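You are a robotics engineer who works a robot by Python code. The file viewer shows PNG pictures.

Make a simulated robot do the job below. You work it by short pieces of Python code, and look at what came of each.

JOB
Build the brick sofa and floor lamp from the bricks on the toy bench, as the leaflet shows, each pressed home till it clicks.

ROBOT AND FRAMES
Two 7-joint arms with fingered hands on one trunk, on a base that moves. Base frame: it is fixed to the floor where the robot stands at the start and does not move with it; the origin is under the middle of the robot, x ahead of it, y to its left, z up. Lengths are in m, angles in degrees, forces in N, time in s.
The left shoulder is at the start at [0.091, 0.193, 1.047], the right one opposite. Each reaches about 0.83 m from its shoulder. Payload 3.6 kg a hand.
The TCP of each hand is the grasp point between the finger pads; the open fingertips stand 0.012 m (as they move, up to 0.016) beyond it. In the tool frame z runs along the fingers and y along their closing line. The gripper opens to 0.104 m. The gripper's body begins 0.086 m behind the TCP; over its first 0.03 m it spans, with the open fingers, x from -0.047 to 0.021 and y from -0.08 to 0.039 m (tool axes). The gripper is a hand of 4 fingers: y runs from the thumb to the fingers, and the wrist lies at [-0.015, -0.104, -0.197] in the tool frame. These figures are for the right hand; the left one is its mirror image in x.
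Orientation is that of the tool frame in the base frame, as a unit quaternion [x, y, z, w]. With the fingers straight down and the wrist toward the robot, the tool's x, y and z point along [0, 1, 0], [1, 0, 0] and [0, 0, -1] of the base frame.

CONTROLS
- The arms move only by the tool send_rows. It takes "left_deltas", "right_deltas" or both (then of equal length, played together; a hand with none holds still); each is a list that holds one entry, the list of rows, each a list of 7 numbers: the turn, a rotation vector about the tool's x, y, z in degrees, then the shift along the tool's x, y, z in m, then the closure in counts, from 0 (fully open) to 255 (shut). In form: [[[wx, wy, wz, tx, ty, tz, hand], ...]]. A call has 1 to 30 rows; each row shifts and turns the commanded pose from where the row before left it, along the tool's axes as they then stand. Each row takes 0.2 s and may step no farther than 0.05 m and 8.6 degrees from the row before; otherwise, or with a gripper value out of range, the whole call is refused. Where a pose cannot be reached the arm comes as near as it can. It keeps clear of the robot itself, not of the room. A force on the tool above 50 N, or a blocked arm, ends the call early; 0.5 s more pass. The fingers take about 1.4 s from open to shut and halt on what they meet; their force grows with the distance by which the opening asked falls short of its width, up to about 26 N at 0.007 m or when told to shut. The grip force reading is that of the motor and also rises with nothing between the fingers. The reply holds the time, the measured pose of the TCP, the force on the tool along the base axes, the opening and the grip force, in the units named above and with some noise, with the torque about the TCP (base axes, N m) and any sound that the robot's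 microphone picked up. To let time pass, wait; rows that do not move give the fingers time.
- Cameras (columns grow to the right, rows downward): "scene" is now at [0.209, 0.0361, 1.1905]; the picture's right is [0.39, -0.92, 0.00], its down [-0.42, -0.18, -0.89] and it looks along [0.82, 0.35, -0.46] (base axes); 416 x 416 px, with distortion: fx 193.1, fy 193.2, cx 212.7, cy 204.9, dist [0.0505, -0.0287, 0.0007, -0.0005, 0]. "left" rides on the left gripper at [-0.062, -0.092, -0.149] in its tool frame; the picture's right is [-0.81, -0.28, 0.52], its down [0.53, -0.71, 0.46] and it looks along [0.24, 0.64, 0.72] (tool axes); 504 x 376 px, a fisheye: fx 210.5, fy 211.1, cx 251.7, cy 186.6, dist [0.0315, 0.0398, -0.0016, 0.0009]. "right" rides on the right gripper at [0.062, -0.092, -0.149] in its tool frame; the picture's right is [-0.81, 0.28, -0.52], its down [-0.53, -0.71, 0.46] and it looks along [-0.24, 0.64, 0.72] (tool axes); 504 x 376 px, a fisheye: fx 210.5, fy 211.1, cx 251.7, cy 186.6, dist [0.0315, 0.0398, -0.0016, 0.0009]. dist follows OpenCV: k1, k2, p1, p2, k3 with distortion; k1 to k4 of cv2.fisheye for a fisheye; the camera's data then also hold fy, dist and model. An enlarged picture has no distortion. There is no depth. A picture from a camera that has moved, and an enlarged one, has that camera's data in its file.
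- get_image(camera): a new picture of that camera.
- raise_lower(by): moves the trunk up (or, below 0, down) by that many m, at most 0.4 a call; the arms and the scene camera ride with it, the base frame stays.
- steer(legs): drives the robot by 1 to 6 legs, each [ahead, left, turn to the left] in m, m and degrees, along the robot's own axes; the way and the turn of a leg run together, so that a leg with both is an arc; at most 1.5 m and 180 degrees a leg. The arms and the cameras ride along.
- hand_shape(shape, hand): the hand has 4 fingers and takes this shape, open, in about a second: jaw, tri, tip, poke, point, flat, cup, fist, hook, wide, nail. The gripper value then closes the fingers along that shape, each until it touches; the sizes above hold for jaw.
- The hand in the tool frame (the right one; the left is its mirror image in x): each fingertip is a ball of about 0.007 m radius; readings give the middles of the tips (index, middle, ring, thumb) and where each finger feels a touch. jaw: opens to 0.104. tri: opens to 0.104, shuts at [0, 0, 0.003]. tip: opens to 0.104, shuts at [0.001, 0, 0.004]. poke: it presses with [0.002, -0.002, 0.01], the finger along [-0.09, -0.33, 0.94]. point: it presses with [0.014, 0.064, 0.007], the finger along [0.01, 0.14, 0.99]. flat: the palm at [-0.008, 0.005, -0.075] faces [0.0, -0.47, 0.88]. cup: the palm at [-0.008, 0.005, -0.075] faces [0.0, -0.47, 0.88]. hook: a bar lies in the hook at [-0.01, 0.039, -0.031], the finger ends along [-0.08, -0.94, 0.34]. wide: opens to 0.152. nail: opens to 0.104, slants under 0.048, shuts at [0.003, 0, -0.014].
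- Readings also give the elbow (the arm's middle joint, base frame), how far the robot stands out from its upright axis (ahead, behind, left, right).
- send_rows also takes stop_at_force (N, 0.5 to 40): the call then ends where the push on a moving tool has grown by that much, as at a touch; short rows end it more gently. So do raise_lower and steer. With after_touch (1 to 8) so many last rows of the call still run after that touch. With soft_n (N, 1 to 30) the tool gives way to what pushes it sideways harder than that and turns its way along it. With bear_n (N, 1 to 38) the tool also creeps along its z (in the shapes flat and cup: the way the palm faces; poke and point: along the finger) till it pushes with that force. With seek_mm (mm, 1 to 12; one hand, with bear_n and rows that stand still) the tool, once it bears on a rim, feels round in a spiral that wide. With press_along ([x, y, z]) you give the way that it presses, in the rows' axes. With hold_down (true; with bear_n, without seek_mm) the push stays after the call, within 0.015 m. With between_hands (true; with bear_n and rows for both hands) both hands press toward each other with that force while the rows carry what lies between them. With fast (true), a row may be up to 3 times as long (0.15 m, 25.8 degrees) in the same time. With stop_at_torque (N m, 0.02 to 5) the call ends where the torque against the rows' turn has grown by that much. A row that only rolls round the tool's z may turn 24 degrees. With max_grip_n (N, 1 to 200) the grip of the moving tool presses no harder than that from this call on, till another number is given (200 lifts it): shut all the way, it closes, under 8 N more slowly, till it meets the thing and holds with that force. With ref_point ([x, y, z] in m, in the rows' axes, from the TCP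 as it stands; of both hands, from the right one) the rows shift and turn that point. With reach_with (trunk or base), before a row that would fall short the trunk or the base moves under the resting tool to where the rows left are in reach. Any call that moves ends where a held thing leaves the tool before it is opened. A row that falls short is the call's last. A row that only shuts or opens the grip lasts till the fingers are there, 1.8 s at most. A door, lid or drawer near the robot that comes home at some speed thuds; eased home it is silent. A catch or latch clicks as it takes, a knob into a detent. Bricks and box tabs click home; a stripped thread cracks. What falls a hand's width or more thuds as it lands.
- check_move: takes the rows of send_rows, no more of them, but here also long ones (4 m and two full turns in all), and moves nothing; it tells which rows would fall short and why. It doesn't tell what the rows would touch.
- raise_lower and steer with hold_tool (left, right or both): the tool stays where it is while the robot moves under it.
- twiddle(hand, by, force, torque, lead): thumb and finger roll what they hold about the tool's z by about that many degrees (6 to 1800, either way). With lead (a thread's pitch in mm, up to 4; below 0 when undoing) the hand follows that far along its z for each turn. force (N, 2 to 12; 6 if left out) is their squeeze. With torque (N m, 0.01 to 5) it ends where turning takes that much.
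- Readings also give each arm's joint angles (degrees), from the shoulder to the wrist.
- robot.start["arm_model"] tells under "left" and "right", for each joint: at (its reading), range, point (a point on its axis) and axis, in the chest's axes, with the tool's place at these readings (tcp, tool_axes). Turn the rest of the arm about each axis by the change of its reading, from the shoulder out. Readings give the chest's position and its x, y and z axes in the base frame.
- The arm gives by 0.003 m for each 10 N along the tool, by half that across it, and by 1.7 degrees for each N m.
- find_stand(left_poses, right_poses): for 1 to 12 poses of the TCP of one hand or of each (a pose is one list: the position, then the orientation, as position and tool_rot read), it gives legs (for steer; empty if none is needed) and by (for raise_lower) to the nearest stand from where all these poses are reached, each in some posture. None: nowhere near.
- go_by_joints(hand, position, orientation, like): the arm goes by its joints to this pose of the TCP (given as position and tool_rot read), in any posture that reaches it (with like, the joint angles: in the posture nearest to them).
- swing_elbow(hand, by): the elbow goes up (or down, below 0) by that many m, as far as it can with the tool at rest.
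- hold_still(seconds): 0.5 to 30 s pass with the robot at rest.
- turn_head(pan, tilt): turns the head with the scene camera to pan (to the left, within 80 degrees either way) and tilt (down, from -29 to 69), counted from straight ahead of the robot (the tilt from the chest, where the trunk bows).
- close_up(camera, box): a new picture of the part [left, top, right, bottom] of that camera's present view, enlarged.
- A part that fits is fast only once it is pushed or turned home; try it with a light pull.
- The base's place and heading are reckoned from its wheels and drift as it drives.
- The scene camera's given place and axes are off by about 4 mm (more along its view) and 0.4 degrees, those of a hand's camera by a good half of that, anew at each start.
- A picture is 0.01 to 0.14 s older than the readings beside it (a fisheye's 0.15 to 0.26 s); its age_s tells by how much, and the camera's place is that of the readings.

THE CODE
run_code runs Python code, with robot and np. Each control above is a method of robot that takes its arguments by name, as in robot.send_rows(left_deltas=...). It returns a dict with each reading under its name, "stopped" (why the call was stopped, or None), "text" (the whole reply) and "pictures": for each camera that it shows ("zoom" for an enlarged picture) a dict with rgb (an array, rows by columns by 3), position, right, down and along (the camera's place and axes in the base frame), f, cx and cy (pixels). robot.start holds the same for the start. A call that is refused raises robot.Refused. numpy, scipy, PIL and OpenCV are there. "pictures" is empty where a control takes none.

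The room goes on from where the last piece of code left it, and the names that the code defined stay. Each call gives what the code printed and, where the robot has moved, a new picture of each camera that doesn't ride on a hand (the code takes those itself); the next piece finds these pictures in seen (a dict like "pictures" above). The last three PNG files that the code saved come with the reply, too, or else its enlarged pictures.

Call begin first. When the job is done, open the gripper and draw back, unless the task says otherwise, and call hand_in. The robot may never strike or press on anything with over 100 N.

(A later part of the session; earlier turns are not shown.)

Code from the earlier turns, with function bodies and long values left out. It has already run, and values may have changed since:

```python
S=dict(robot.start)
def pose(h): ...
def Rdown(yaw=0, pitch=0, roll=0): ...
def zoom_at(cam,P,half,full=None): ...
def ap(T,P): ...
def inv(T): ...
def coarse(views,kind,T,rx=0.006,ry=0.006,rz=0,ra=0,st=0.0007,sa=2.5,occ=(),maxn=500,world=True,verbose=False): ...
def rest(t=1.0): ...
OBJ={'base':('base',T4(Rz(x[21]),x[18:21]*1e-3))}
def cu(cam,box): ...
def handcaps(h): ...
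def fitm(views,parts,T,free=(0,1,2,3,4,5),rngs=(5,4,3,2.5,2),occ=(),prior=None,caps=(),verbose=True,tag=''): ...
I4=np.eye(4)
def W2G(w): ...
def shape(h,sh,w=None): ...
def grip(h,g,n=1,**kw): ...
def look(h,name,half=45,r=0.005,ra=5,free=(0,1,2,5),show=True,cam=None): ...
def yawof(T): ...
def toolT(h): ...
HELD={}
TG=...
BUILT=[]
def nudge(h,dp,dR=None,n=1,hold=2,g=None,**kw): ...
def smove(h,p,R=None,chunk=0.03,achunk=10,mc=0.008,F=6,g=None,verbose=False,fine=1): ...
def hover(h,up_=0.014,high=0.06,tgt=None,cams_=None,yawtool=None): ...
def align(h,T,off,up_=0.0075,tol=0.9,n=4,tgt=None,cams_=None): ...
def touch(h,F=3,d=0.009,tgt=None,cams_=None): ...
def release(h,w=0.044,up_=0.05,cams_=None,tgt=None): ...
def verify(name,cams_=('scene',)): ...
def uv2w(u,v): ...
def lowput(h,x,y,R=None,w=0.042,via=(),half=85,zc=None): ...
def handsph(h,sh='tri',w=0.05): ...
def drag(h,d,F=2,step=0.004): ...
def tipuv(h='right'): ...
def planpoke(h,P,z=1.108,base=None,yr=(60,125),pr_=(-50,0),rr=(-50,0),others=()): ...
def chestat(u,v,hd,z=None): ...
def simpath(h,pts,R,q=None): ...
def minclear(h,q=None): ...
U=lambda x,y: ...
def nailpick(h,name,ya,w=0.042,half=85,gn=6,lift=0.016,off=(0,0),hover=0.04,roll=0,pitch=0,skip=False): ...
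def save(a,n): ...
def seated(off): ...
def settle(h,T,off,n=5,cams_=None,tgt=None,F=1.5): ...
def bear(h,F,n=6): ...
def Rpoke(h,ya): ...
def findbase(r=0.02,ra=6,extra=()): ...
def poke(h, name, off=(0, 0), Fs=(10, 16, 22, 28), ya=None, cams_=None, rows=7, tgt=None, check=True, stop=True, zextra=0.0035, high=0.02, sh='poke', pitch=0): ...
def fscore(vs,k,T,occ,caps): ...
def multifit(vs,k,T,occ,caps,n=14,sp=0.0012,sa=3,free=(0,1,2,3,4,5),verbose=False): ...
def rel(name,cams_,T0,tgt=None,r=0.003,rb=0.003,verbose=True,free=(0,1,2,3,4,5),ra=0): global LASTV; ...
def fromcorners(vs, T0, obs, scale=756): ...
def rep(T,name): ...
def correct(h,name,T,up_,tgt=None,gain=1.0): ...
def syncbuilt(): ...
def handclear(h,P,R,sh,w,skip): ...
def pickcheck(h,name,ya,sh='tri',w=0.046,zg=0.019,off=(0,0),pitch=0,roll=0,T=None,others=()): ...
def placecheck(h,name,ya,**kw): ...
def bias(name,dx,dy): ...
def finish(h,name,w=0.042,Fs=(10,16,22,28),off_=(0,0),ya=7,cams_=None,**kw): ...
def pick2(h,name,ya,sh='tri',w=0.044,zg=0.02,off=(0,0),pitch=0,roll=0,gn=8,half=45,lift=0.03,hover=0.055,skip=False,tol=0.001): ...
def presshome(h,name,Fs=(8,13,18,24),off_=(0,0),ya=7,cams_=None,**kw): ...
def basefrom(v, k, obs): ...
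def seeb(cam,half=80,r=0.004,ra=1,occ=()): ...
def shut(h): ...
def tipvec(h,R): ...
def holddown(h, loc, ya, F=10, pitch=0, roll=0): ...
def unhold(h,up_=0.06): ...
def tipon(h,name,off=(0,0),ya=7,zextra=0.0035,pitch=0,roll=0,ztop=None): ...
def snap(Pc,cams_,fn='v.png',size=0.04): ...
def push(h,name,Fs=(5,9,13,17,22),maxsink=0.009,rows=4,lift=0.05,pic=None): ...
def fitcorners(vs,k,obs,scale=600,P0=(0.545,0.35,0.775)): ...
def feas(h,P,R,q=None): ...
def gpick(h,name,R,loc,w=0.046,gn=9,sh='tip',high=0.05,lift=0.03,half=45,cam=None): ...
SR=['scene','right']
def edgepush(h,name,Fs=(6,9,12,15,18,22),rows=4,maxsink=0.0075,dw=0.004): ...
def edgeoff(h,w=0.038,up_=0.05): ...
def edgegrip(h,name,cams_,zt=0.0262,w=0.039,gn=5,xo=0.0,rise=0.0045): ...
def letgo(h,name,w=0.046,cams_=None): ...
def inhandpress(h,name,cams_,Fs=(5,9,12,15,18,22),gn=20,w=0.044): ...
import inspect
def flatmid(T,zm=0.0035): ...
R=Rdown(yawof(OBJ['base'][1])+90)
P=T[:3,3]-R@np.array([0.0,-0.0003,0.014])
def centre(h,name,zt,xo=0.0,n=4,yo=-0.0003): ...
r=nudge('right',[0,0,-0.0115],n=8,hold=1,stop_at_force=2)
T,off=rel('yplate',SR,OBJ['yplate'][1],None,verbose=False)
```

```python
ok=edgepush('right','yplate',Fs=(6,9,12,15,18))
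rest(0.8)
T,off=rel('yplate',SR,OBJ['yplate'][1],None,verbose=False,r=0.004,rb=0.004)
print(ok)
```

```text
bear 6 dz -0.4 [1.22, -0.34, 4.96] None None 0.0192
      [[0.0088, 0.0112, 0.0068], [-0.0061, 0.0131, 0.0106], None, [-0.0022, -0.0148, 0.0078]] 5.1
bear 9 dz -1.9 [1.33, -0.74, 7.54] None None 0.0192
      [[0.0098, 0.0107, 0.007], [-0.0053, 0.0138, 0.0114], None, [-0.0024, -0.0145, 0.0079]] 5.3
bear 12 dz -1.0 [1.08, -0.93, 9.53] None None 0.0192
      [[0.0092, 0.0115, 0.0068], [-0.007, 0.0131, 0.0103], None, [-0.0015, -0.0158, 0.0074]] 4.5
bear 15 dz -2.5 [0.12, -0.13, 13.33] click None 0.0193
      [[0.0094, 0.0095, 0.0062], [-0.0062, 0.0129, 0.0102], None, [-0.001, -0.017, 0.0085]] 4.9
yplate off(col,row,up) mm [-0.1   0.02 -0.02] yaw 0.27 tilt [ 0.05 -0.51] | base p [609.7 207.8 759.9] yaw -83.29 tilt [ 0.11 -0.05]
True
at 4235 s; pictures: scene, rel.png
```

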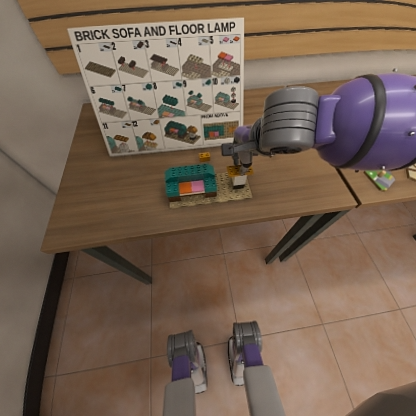

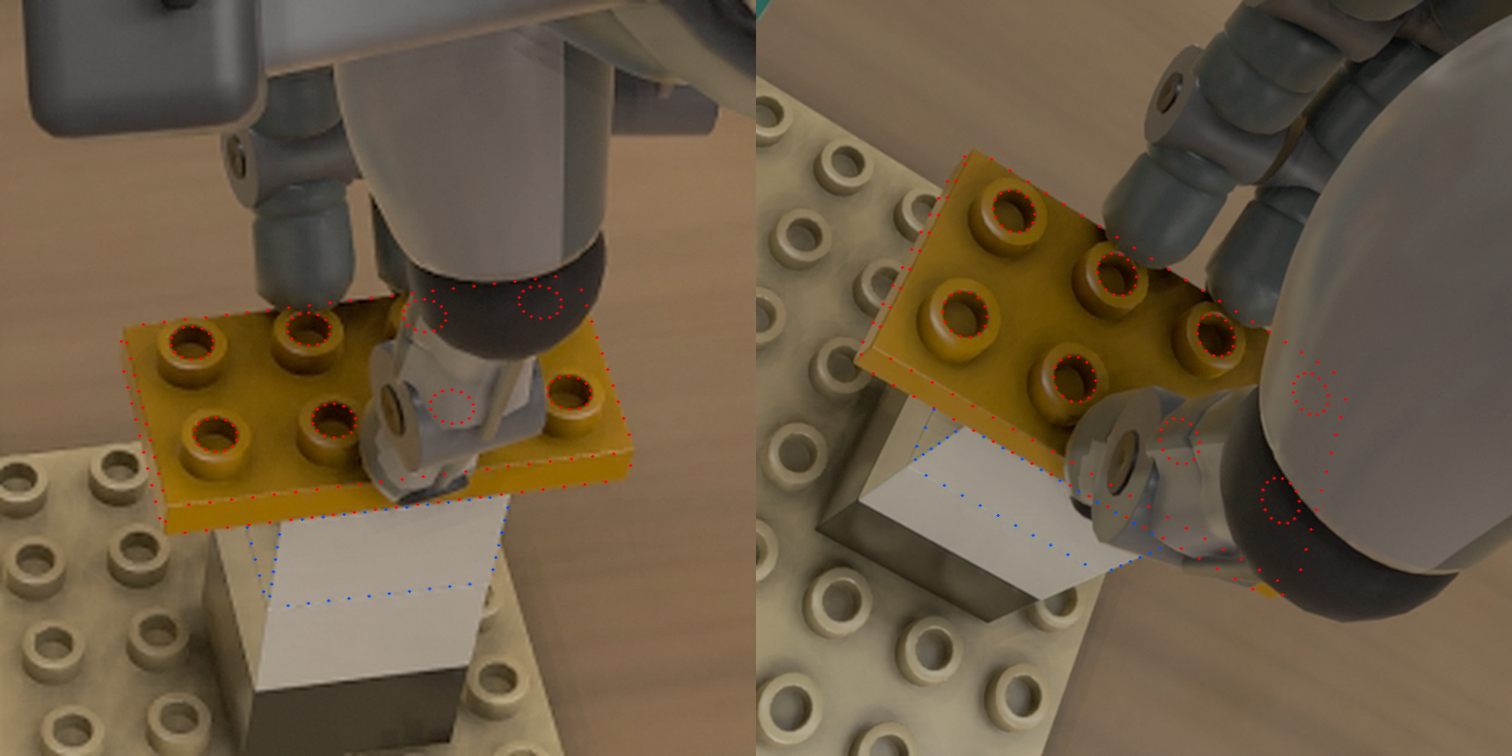

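```python
bear('right',15,2)
edgeoff('right',w=0.040,up_=0.06)
BUILT.append('yplate')
findbase(0.004,1.5);_=verify('yplate',SR)
smove('right',[0.62,-0.02,0.92],Rdown(30),fine=0,chunk=0.05);rest(0.8)
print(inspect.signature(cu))
r=robot.close_up(camera='scene',box=[95,100,255,165])
from PIL import Image
Image.fromarray(r['pictures']['zoom']['rgb']).save('leaf.png');print(r['pictures']['zoom']['rgb'].shape)
```

```text
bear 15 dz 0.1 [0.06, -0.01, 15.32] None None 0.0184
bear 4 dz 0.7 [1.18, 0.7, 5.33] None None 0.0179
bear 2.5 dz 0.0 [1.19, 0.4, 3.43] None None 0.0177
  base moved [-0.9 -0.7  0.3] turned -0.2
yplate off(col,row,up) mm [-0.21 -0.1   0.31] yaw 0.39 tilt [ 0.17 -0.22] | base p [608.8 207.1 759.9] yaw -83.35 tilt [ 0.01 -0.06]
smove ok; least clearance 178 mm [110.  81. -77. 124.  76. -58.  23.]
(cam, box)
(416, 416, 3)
at 4251 s; pictures: scene, base.png, rel.png, leaf.png
```

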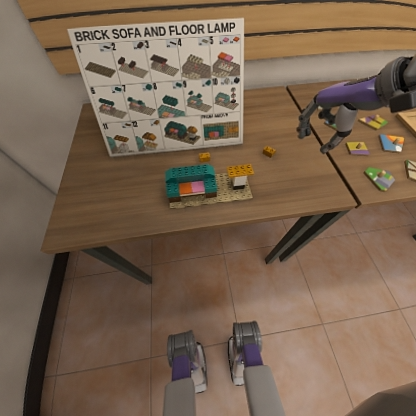

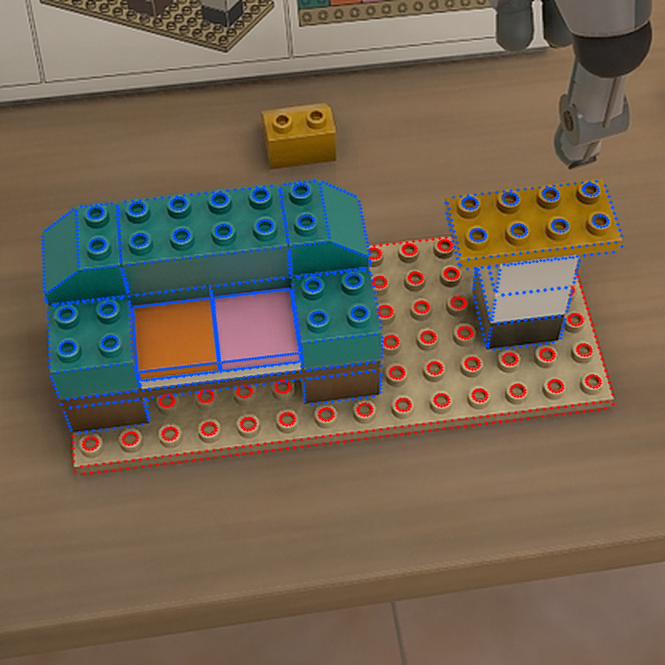

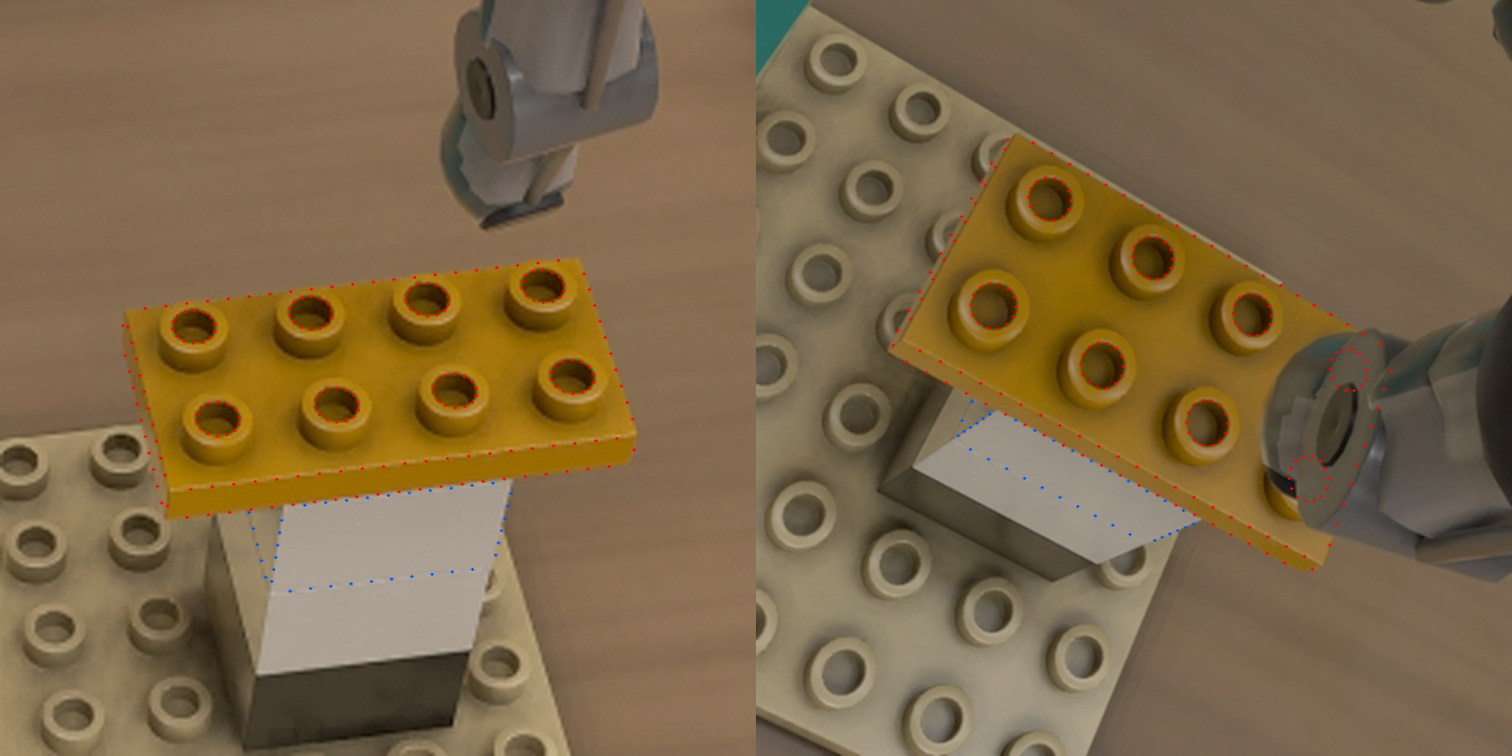

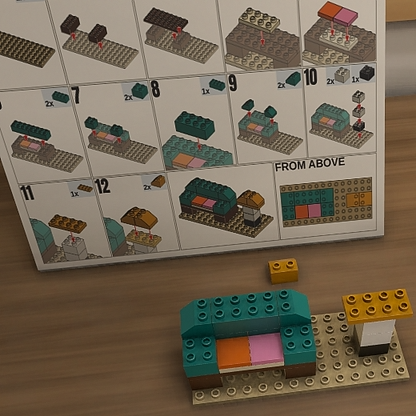

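```python
ims=[]
for box in ([128,120,168,160],[160,112,204,156],[198,108,242,152]):
    r=robot.close_up(camera='scene',box=box);ims.append(r['pictures']['zoom']['rgb'])
Image.fromarray(np.hstack(ims)).resize((1872,624),Image.LANCZOS).save('leaf.png')
for n in ['yslopeA','yslopeB']: print(n,OBJ[n][1][:3,3],yawof(OBJ[n][1]))
```

```text
yslopeA [0.729  0.2206 0.7599] 7.8750424728341555
yslopeB [0.7464 0.0143 0.7585] -39.54612202709883
at 4251 s; pictures: leaf.png
```

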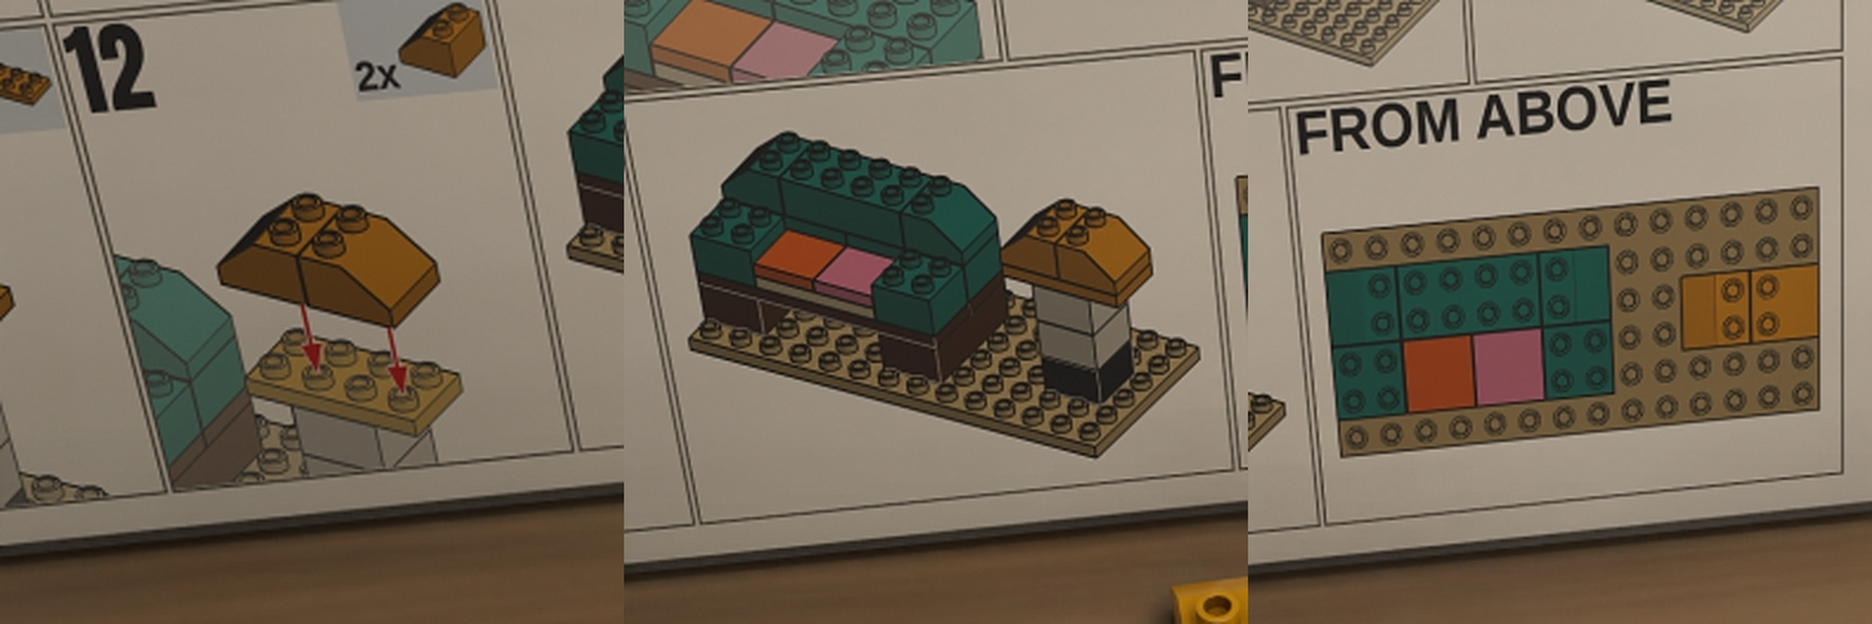

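```python
for n in ['yslopeA','yslopeB']:
    _=look('right',n,45,cam='scene',show=False)
pickcheck('right','yslopeB',50,sh='tip',w=0.046,zg=0.0185,off=(-0.0025,0))
placecheck('right','yslopeB',7,sh='tip',w=0.046,zg=0.0185,off=(-0.0025,0))
pickcheck('left','yslopeA',-82,sh='tip',w=0.046,zg=0.0185,off=(-0.0025,0))
placecheck('left','yslopeA',7,sh='tip',w=0.046,zg=0.0185,off=(-0.0025,0))
```

```text
coarse 0.84 0.0 [ 0.  0. -0.]
  yslopeA n [148] med 0.21 inl 0.95 dx [ 0.3   0.09 -0.01 -0.29]
yslopeA p [729.3 220.7 759.9] yaw 7.58 tilt [0. 0.]
coarse 0.86 0.0 [ 0.8  0.  -0. ]
  yslopeB n [140] med 0.17 inl 0.91 dx [-0.65  0.11 -0.01 -0.  ]
yslopeB p [746.6  14.3 758.4] yaw -39.55 tilt [0. 0.]
yslopeB right yaw 50 [(103.6, 'base', 25), (114.4, 'yplate', 5), (127.1, 'whiteB', 5)] ({'board': (41.0, 32), 'wedge': (113.0, 32), 'wall': (296.0, 39), 'table': (5.0, 43)}, np.float64(0.0), array([ 96.,  53., -76.,  80.,  91., -46., -25.]))
yslopeB right yaw 7 [(10.4, 'yplate', 25), (14.8, 'whiteB', 25), (31.4, 'whiteA', 25)] ({'board': (147.0, 39), 'wedge': (151.0, 32), 'wall': (402.0, 39), 'table': (77.0, 36)}, np.float64(0.0), array([103.,  51., -82., 128.,  40., -83.,  77.]))
yslopeA left yaw -82 [(61.7, 'base', 25), (67.5, 'tslopeB', 6), (69.4, 'tealB', 5)] ({'board': (29.0, 43), 'wedge': (28.0, 43), 'wall': (278.0, 10), 'table': (6.0, 43)}, np.float64(0.0), array([ 91.,   4., -45.,  50.,  72., -77., -61.]))
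yslopeA left yaw 7 [(10.4, 'yplate', 25), (14.8, 'whiteB', 25), (31.4, 'whiteA', 25)] ({'board': (146.0, 34), 'wedge': (147.0, 41), 'wall': (402.0, 32), 'table': (77.0, 43)}, np.float64(0.0), array([  87.,    3.,  -68.,  103.,   19., -107.,   73.]))
at 4251 s; pictures: 5432_zoom.png, 5434_zoom.png
```

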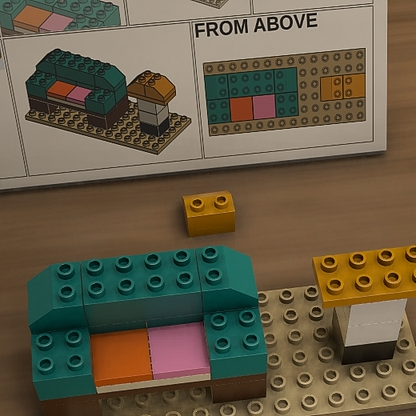

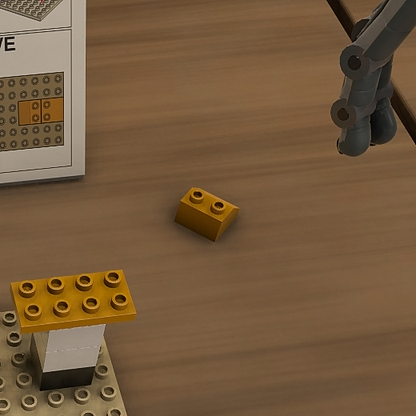

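```python
_=pick2('right','yslopeB',50,sh='tip',w=0.046,zg=0.0185,off=(-0.0025,0),gn=12)
print(HELD['right'][1])
```

```text
smove ok; least clearance 84 mm [108.  57. -77.  86.  94. -56. -19.]
smove ok; least clearance 58 mm [103.  55. -80.  83.  94. -48. -23.]
coarse 0.77 0.0 [-1.6  0.  -0. ]
  yslopeB n [148] med 0.32 inl 0.97 dx [-0.19 -0.7   0.92 -0.4 ]
yslopeB p [744.7  14.9 760.9] yaw -39.95 tilt [0. 0.]
smove ok; least clearance 51 mm [101.  55. -80.  83.  92. -46. -22.]
coarse 0.68 -0.0 [ 0.8  0.8 -0. ]
  yslopeB n [132] med 0.25 inl 0.95 dx [-0.54 -1.37  1.66 -0.  ]
yslopeB p [744.6  14.3 761.6] yaw -39.95 tilt [0. 0.]
  err [-1.5 -3.4 -1.2]
coarse 0.65 -0.0 [ 0.  -1.6 -0. ]
  yslopeB n [131] med 0.28 inl 0.92 dx [ 0.86  1.59 -1.85 -0.09]
yslopeB p [745.2  13.8 759.8] yaw -40.04 tilt [0. 0.]
  err [ 0.5 -3.2 -1.4]
coarse 0.61 -0.0 [ 0.8  0.8 -0. ]
  yslopeB n [146] med 0.32 inl 0.93 dx [-0.87 -1.29  1.45  0.04]
yslopeB p [744.9  13.4 761.2] yaw -40.01 tilt [0. 0.]
  err [-1.4  0.9 -0.6]
coarse 0.75 -0.0 [-1.6  0.8 -0. ]
  yslopeB n [149] med 0.25 inl 0.91 dx [ 0.52  0.45 -0.7   0.04]
yslopeB p [744.8  15.1 760.5] yaw -39.97 tilt [0. 0.]
  err [ 0.4  2.  -0.1]
width 0.0273 force 11.6 [[0.0003, 0.0146, 0.0042], None, None, [0.0, -0.0175, 0.0028]] [0.14, 0.08, -0.27] ['stops so far: 3']
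lifted: width 0.0273 [-0.09, 0.33, -0.24] ['stops so far: 3']
coarse 0.68 0.0 [ 2.4 -3.2  0. ]
  yslopeB n [119] med 0.28 inl 0.94 dx [-0.5  -0.92  1.9  -0.34 -0.34  0.23]
yslopeB p [741.5  12.7 791.4] yaw -39.73 tilt [-0.05  0.48] in tool [-3.5 -2.4 16.4]
[[-0.9999  0.0024  0.0111 -0.0035]
 [ 0.0025  1.      0.0083 -0.0024]
 [-0.011   0.0083 -0.9999  0.0164]
 [ 0.      0.      0.      1.    ]]
at 4278 s; pictures: scene, look.png
```

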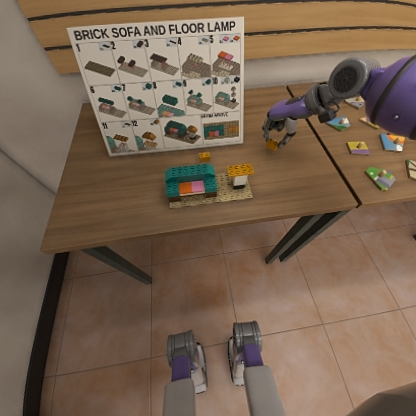

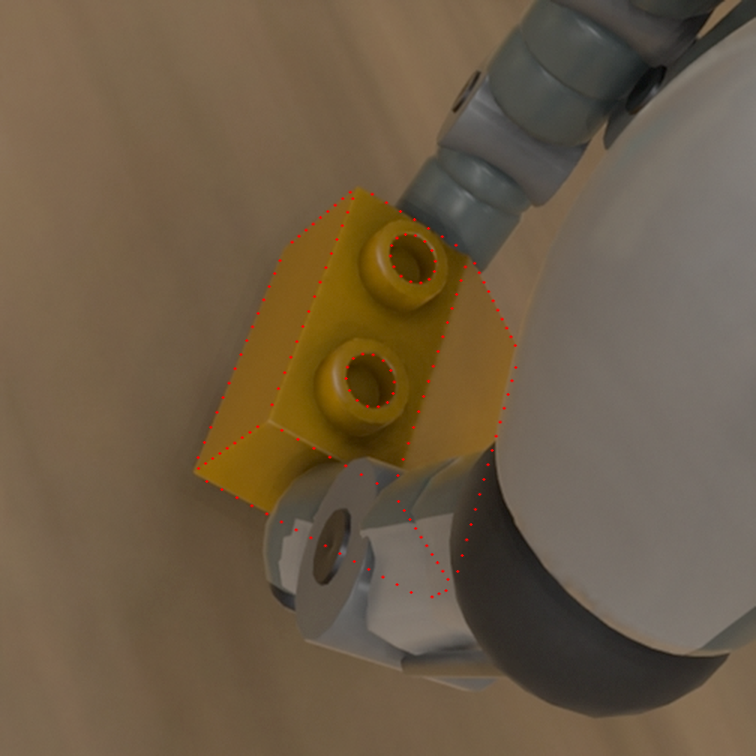

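```python
p,R=pose('right');smove('right',[p[0],p[1],0.90],R,fine=0,chunk=0.05)
T,off=hover('right',up_=0.014,high=0.05,cams_=SR)
T,off=align('right',T,off,up_=0.0078,cams_=SR)
print(S['right_grip_width'],S.get('right_touch'))
```

```text
smove ok; least clearance 77 mm [111.  57. -77.  88.  95. -58. -17.]
smove ok; least clearance 117 mm [113.  52. -83. 130.  50. -84.  78.]
smove ok; least clearance 152 mm [109.  52. -87. 128.  43. -81.  80.]
  scene n [212, 1564] med 0.18 inl 0.92 dx [-0.1   0.05 -0.2  -0.01 -0.05 -0.05]
  right n [129, 1556] med 0.21 inl 0.96 dx [-0.07  0.04  0.38  0.04 -0.   -0.16]
  yslopeB n [91, 111] med 0.28 inl 0.96 dx [ 0.19  0.51 -0.64  0.14  0.31 -0.61]
yslopeB off(col,row,up) mm [-2.    1.53 13.37] yaw -0.59 tilt [ 0.13 -0.03] | base p [609.  207.1 759.7] yaw -83.40 tilt [ 0.01 -0.01]
  asked [-1.33 -2.1  -5.58] got [-0.5 -3.4 -5.9] rot asked [-0.13  0.01  0.59] got [-0.   -0.    0.49]
yslopeB off(col,row,up) mm [0.37 0.4  7.47] yaw 0.03 tilt [ 0.2 -0.1] | base p [608.9 207.1 759.7] yaw -83.40 tilt [0.03 0.  ]
0.0271 [[0.0004, 0.0152, 0.0036], None, None, [0.0015, -0.0161, 0.0028]]
at 4295 s; pictures: scene, rel.png
```

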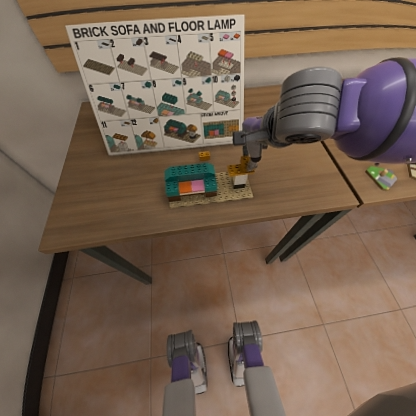

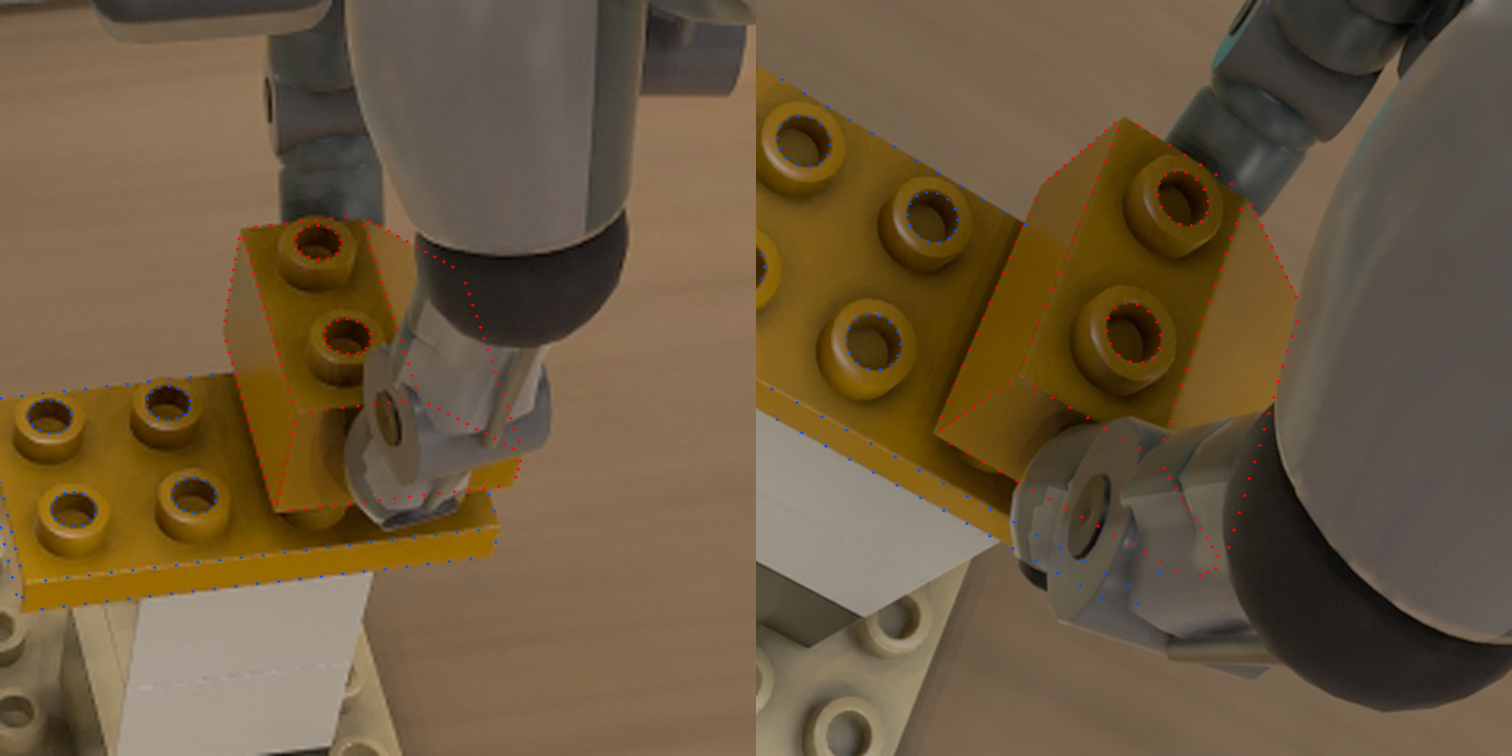

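```python
T,off=touch('right',F=2,cams_=SR)
T,off=settle('right',T,off,cams_=SR,F=1.2)
print(seated(off),S['right_grip_width'],S.get('right_touch'),(HELD['right'][1][:3,3]*1e3).round(1))
```

```text
touch True [0.76, 0.45, -0.5] None
yslopeB off(col,row,up) mm [0.19 0.13 3.62] yaw 0.84 tilt [ 0.48 -0.48] | base p [609.  206.5 759.9] yaw -83.32 tilt [ 0.   -0.14]
  slide [-0.08  0.15  0.  ] turn -0.8 [-0.12, 0.12, 1.29] None
yslopeB off(col,row,up) mm [0.13 0.03 3.49] yaw 0.42 tilt [ 0.05 -0.18] | base p [608.6 206.6 760.3] yaw -83.31 tilt [ 0.03 -0.14]
True 0.0269 [[-0.0005, 0.0155, 0.0041], None, None, [0.0004, -0.0165, 0.0032]] [-3.5 -0.7 16.6]
at 4299 s; pictures: scene, rel.png
```

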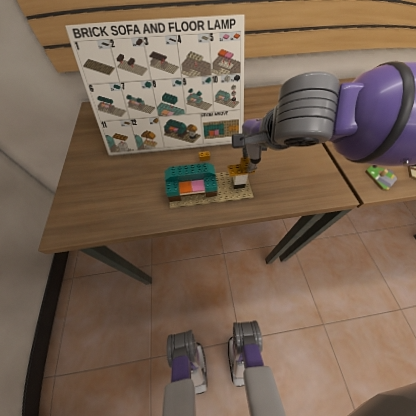

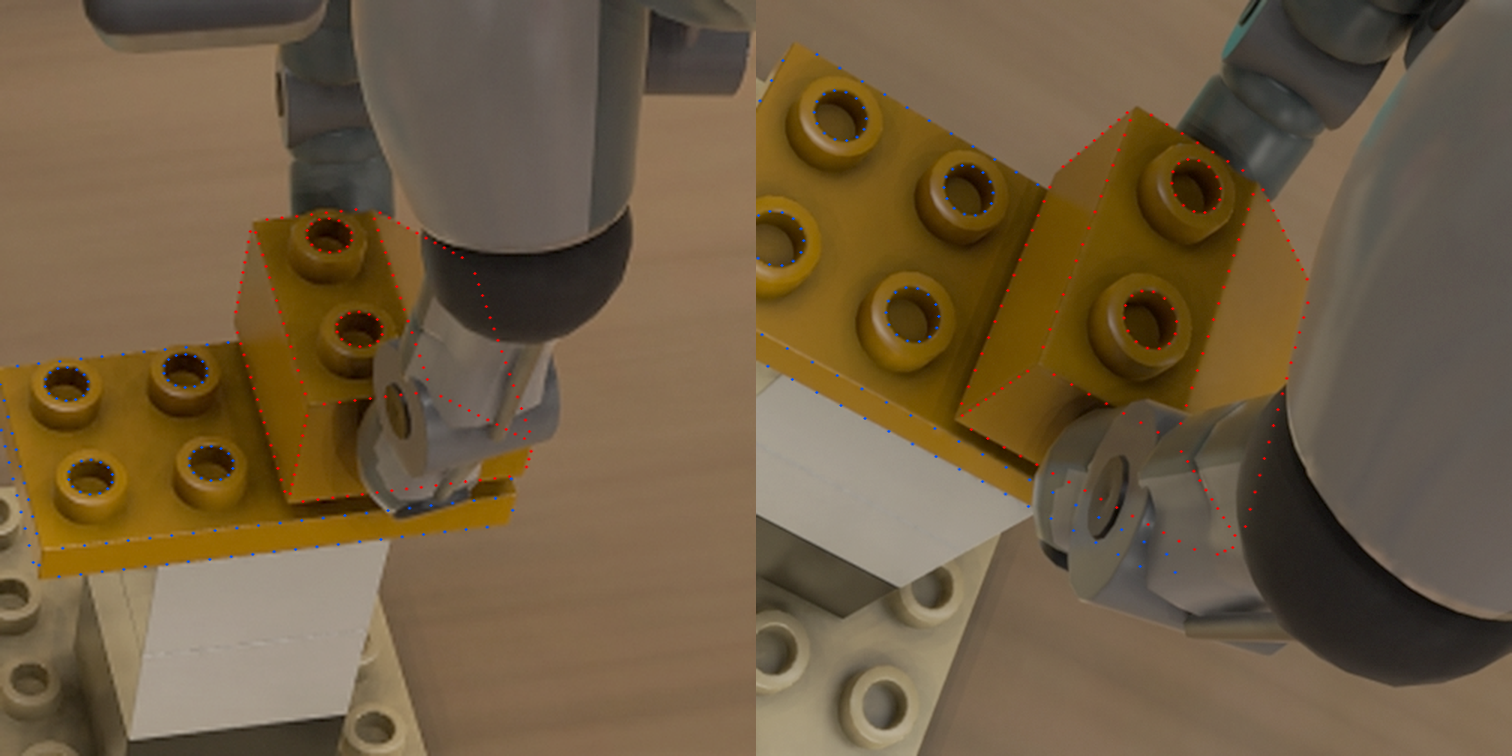

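```python
grip('right',255,max_grip_n=20,n=2);rest(0.5);print(S['right_grasp_force'],S['right_grip_width'])
ok=edgepush('right','yslopeB',Fs=(5,9,12,15,18),rows=4,maxsink=0.0075);rest(0.8)
T,off=rel('yslopeB',SR,OBJ['yslopeB'][1],None,verbose=False,r=0.004,rb=0.004);print(ok)
```

```text
20.4 0.0257
bear 5 dz -0.3 [0.4, -0.19, 4.22] None None 0.0275
      [[0.0096, 0.0133, 0.0036], None, None, [0.0043, -0.0161, 0.0037]] 20.0
bear 9 dz -0.7 [-0.23, -0.19, 6.91] None None 0.028
      [[0.0113, 0.0134, 0.0038], None, None, [0.0069, -0.0169, 0.0026]] 19.7
bear 12 dz -2.4 [-1.3, 1.04, 9.42] pop, click None 0.0237
      [[0.0017, 0.014, 0.005], None, None, [0.0086, -0.0162, 0.004]] 20.3
yslopeB off(col,row,up) mm [-2.55 -6.09  2.31] yaw -4.31 tilt [0.54 2.73] | base p [609.8 208.7 761.5] yaw -83.10 tilt [ 0.03 -0.03]
True
at 4305 s; pictures: scene, rel.png
```

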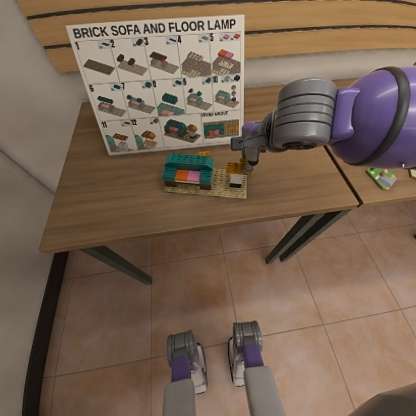

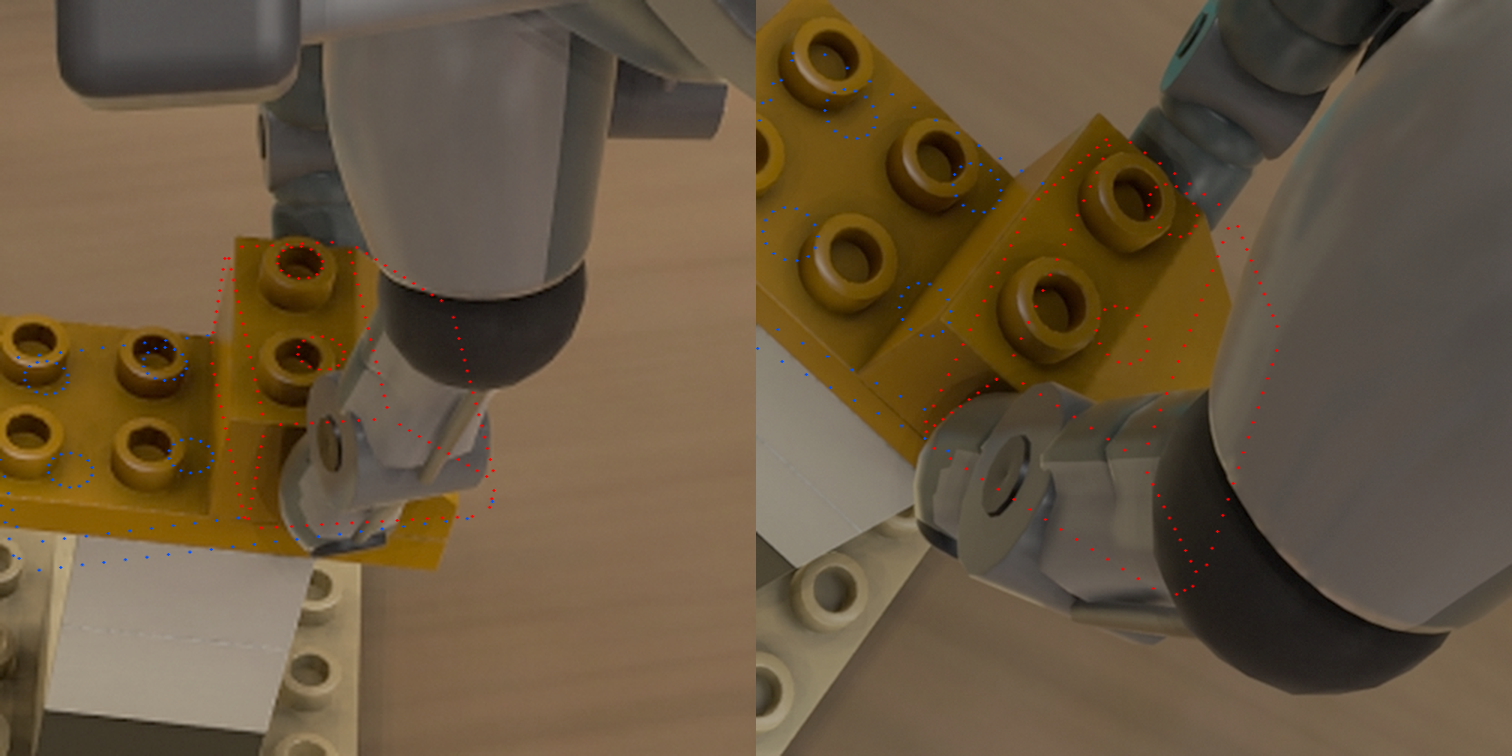

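```python
print(S['right_mean force'],S.get('right_touch'),S['right_grip_width'],S['right_grasp_force'])
findbase(0.03,20)
print(OBJ['base'][1][:3,3],yawof(OBJ['base'][1]))
snap(ap(OBJ['base'][1],[0.08,0,0.045]),SR,size=0.065)
```

```text
[-1.1, 1.11, 10.24] [[0.0007, 0.0148, 0.0042], None, None, [0.0055, -0.0182, 0.0021]] 0.0243 19.8
  base moved [21.6  5.2  0.5] turned -14.9
[0.6314 0.2138 0.76  ] -97.96107222123266
at 4305 s; pictures: base.png, v.png
```

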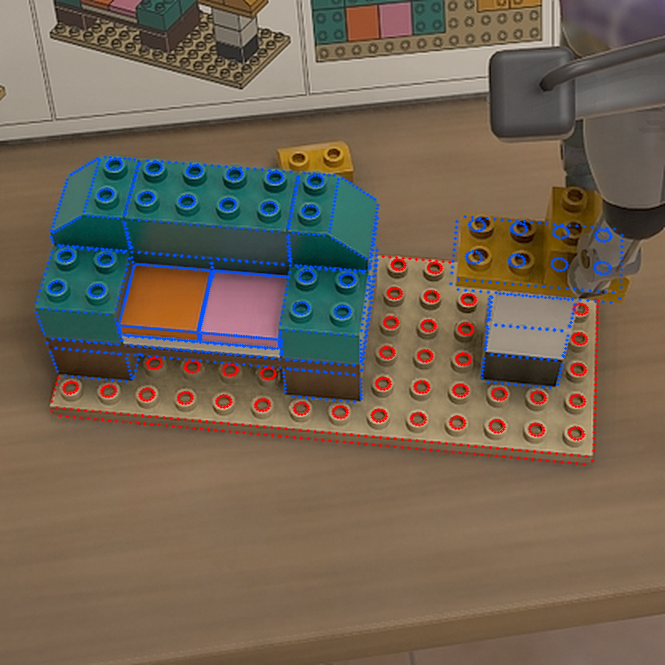

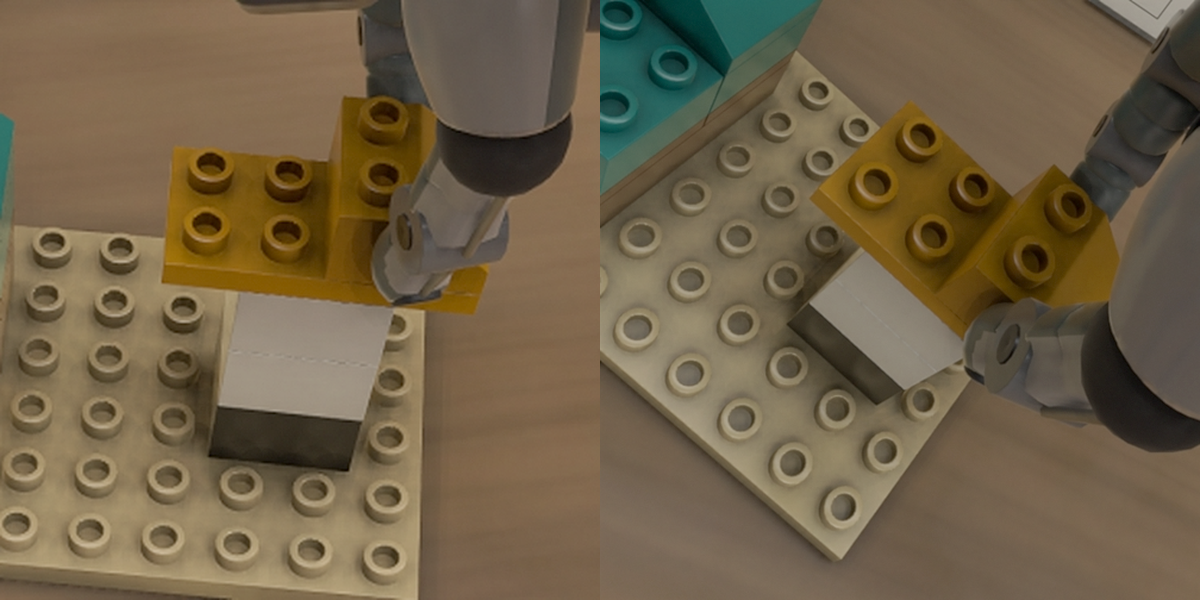

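```python
r=grip('right',255,max_grip_n=12,n=2);rest(0.5);print(r.get('heard'),S['right_grasp_force'],S['right_grip_width'],S.get('right_touch'),S['right_mean force'])
bear('right',5,6);bear('right',1.5,5);HELD.pop('right',None)
r=grip('right',W2G(0.052));rest(0.5);print(r.get('heard'),S.get('right_touch'),S['right_mean force'])
findbase(0.02,12)
snap(ap(OBJ['base'][1],[0.08,0,0.045]),SR,size=0.065)
```

```text
None 12.1 0.026 [[-0.0002, 0.0147, 0.0041], None, None, [0.0007, -0.0173, 0.0032]] [-0.63, 1.24, 9.09]
bear 5 dz 1.2 [-0.05, -0.03, 5.28] None None 0.0247
bear 1.5 dz 0.1 [0.36, -0.43, 2.02] None None 0.0259
None None [-0.08, 0.3, 0.12]
  base moved [-17.4  -4.5  -0. ] turned 10.6
at 4312 s; pictures: scene, base.png, v.png
```

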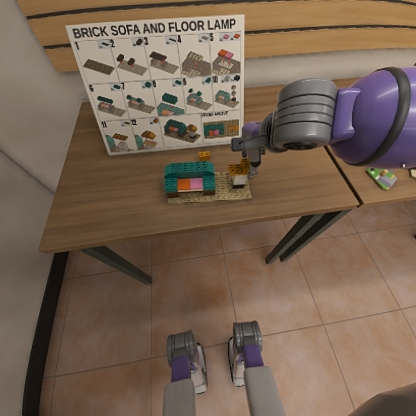

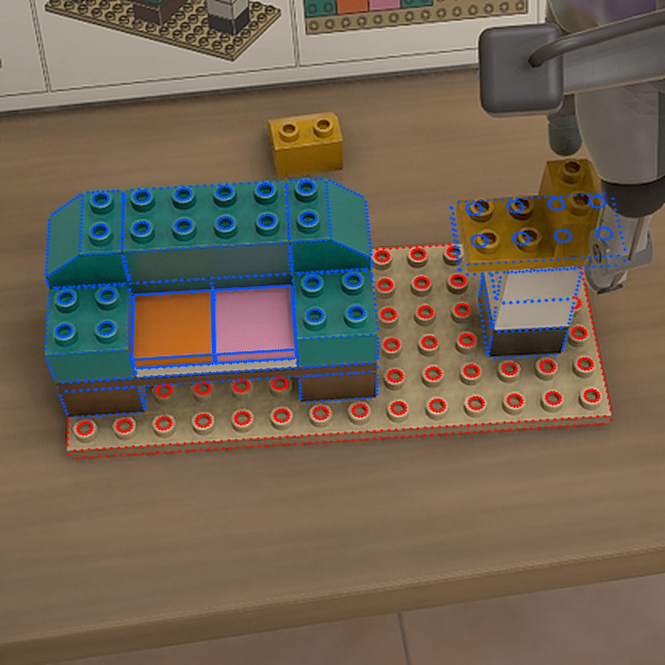

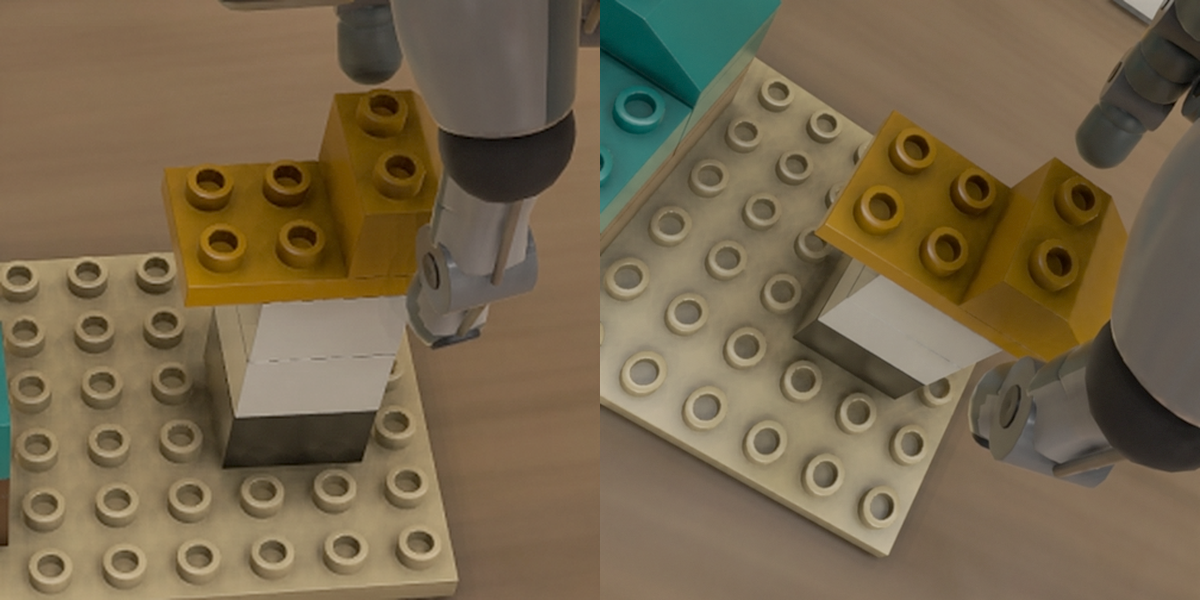

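```python
r=nudge('right',[0,0,0.016],n=4,hold=0,stop_at_force=2);print(r['stopped'],r.get('heard'));r=nudge('right',[0,0,0.03],n=4,hold=0);rest(0.8);print(r.get('heard'))
LAMP=['black','whiteA','whiteB','yplate','yslopeB']
keep=list(BUILT)
BUILT[:]=[n for n in keep if n not in LAMP]
findbase(0.004,1.5)
for n in LAMP:
    try: _=rel(n,SR,OBJ['base'][1]@TG[n],r=0.004,rb=0.002,verbose=False,ra=5)
    except Exception as e: print(n,e)
BUILT[:]=keep
snap(ap(OBJ['base'][1],[0.08,0,0.04]),SR,size=0.055)
```

```text
None None
None
  base moved [ 0. -0. -0.] turned -0.0
black off(col,row,up) mm [-0.19  0.    0.51] yaw 0.60 tilt [2.83 0.55] | base p [613.5 209.3 760. ] yaw -87.34 tilt [ 0.03 -0.04]
whiteA off(col,row,up) mm [ 0.51 -0.32  1.7 ] yaw 1.98 tilt [ 2.01 -0.95] | base p [613.6 209.3 759.9] yaw -87.36 tilt [ 0.05 -0.07]
whiteB off(col,row,up) mm [3.02 2.52 4.24] yaw 1.94 tilt [ 1.97 -0.15] | base p [613.9 209.3 759.6] yaw -87.42 tilt [ 0.09 -0.01]
yplate off(col,row,up) mm [2.51 0.07 0.67] yaw 2.13 tilt [ 3.07 -0.22] | base p [613.6 209.3 759.9] yaw -87.36 tilt [ 0.08 -0.04]
yslopeB off(col,row,up) mm [ 3.02  0.61 -0.17] yaw 2.43 tilt [ 2.6  -0.14] | base p [613.7 209.2 759.8] yaw -87.38 tilt [ 0.06 -0.02]
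at 4315 s; pictures: scene, base.png, rel.png, v.png
```

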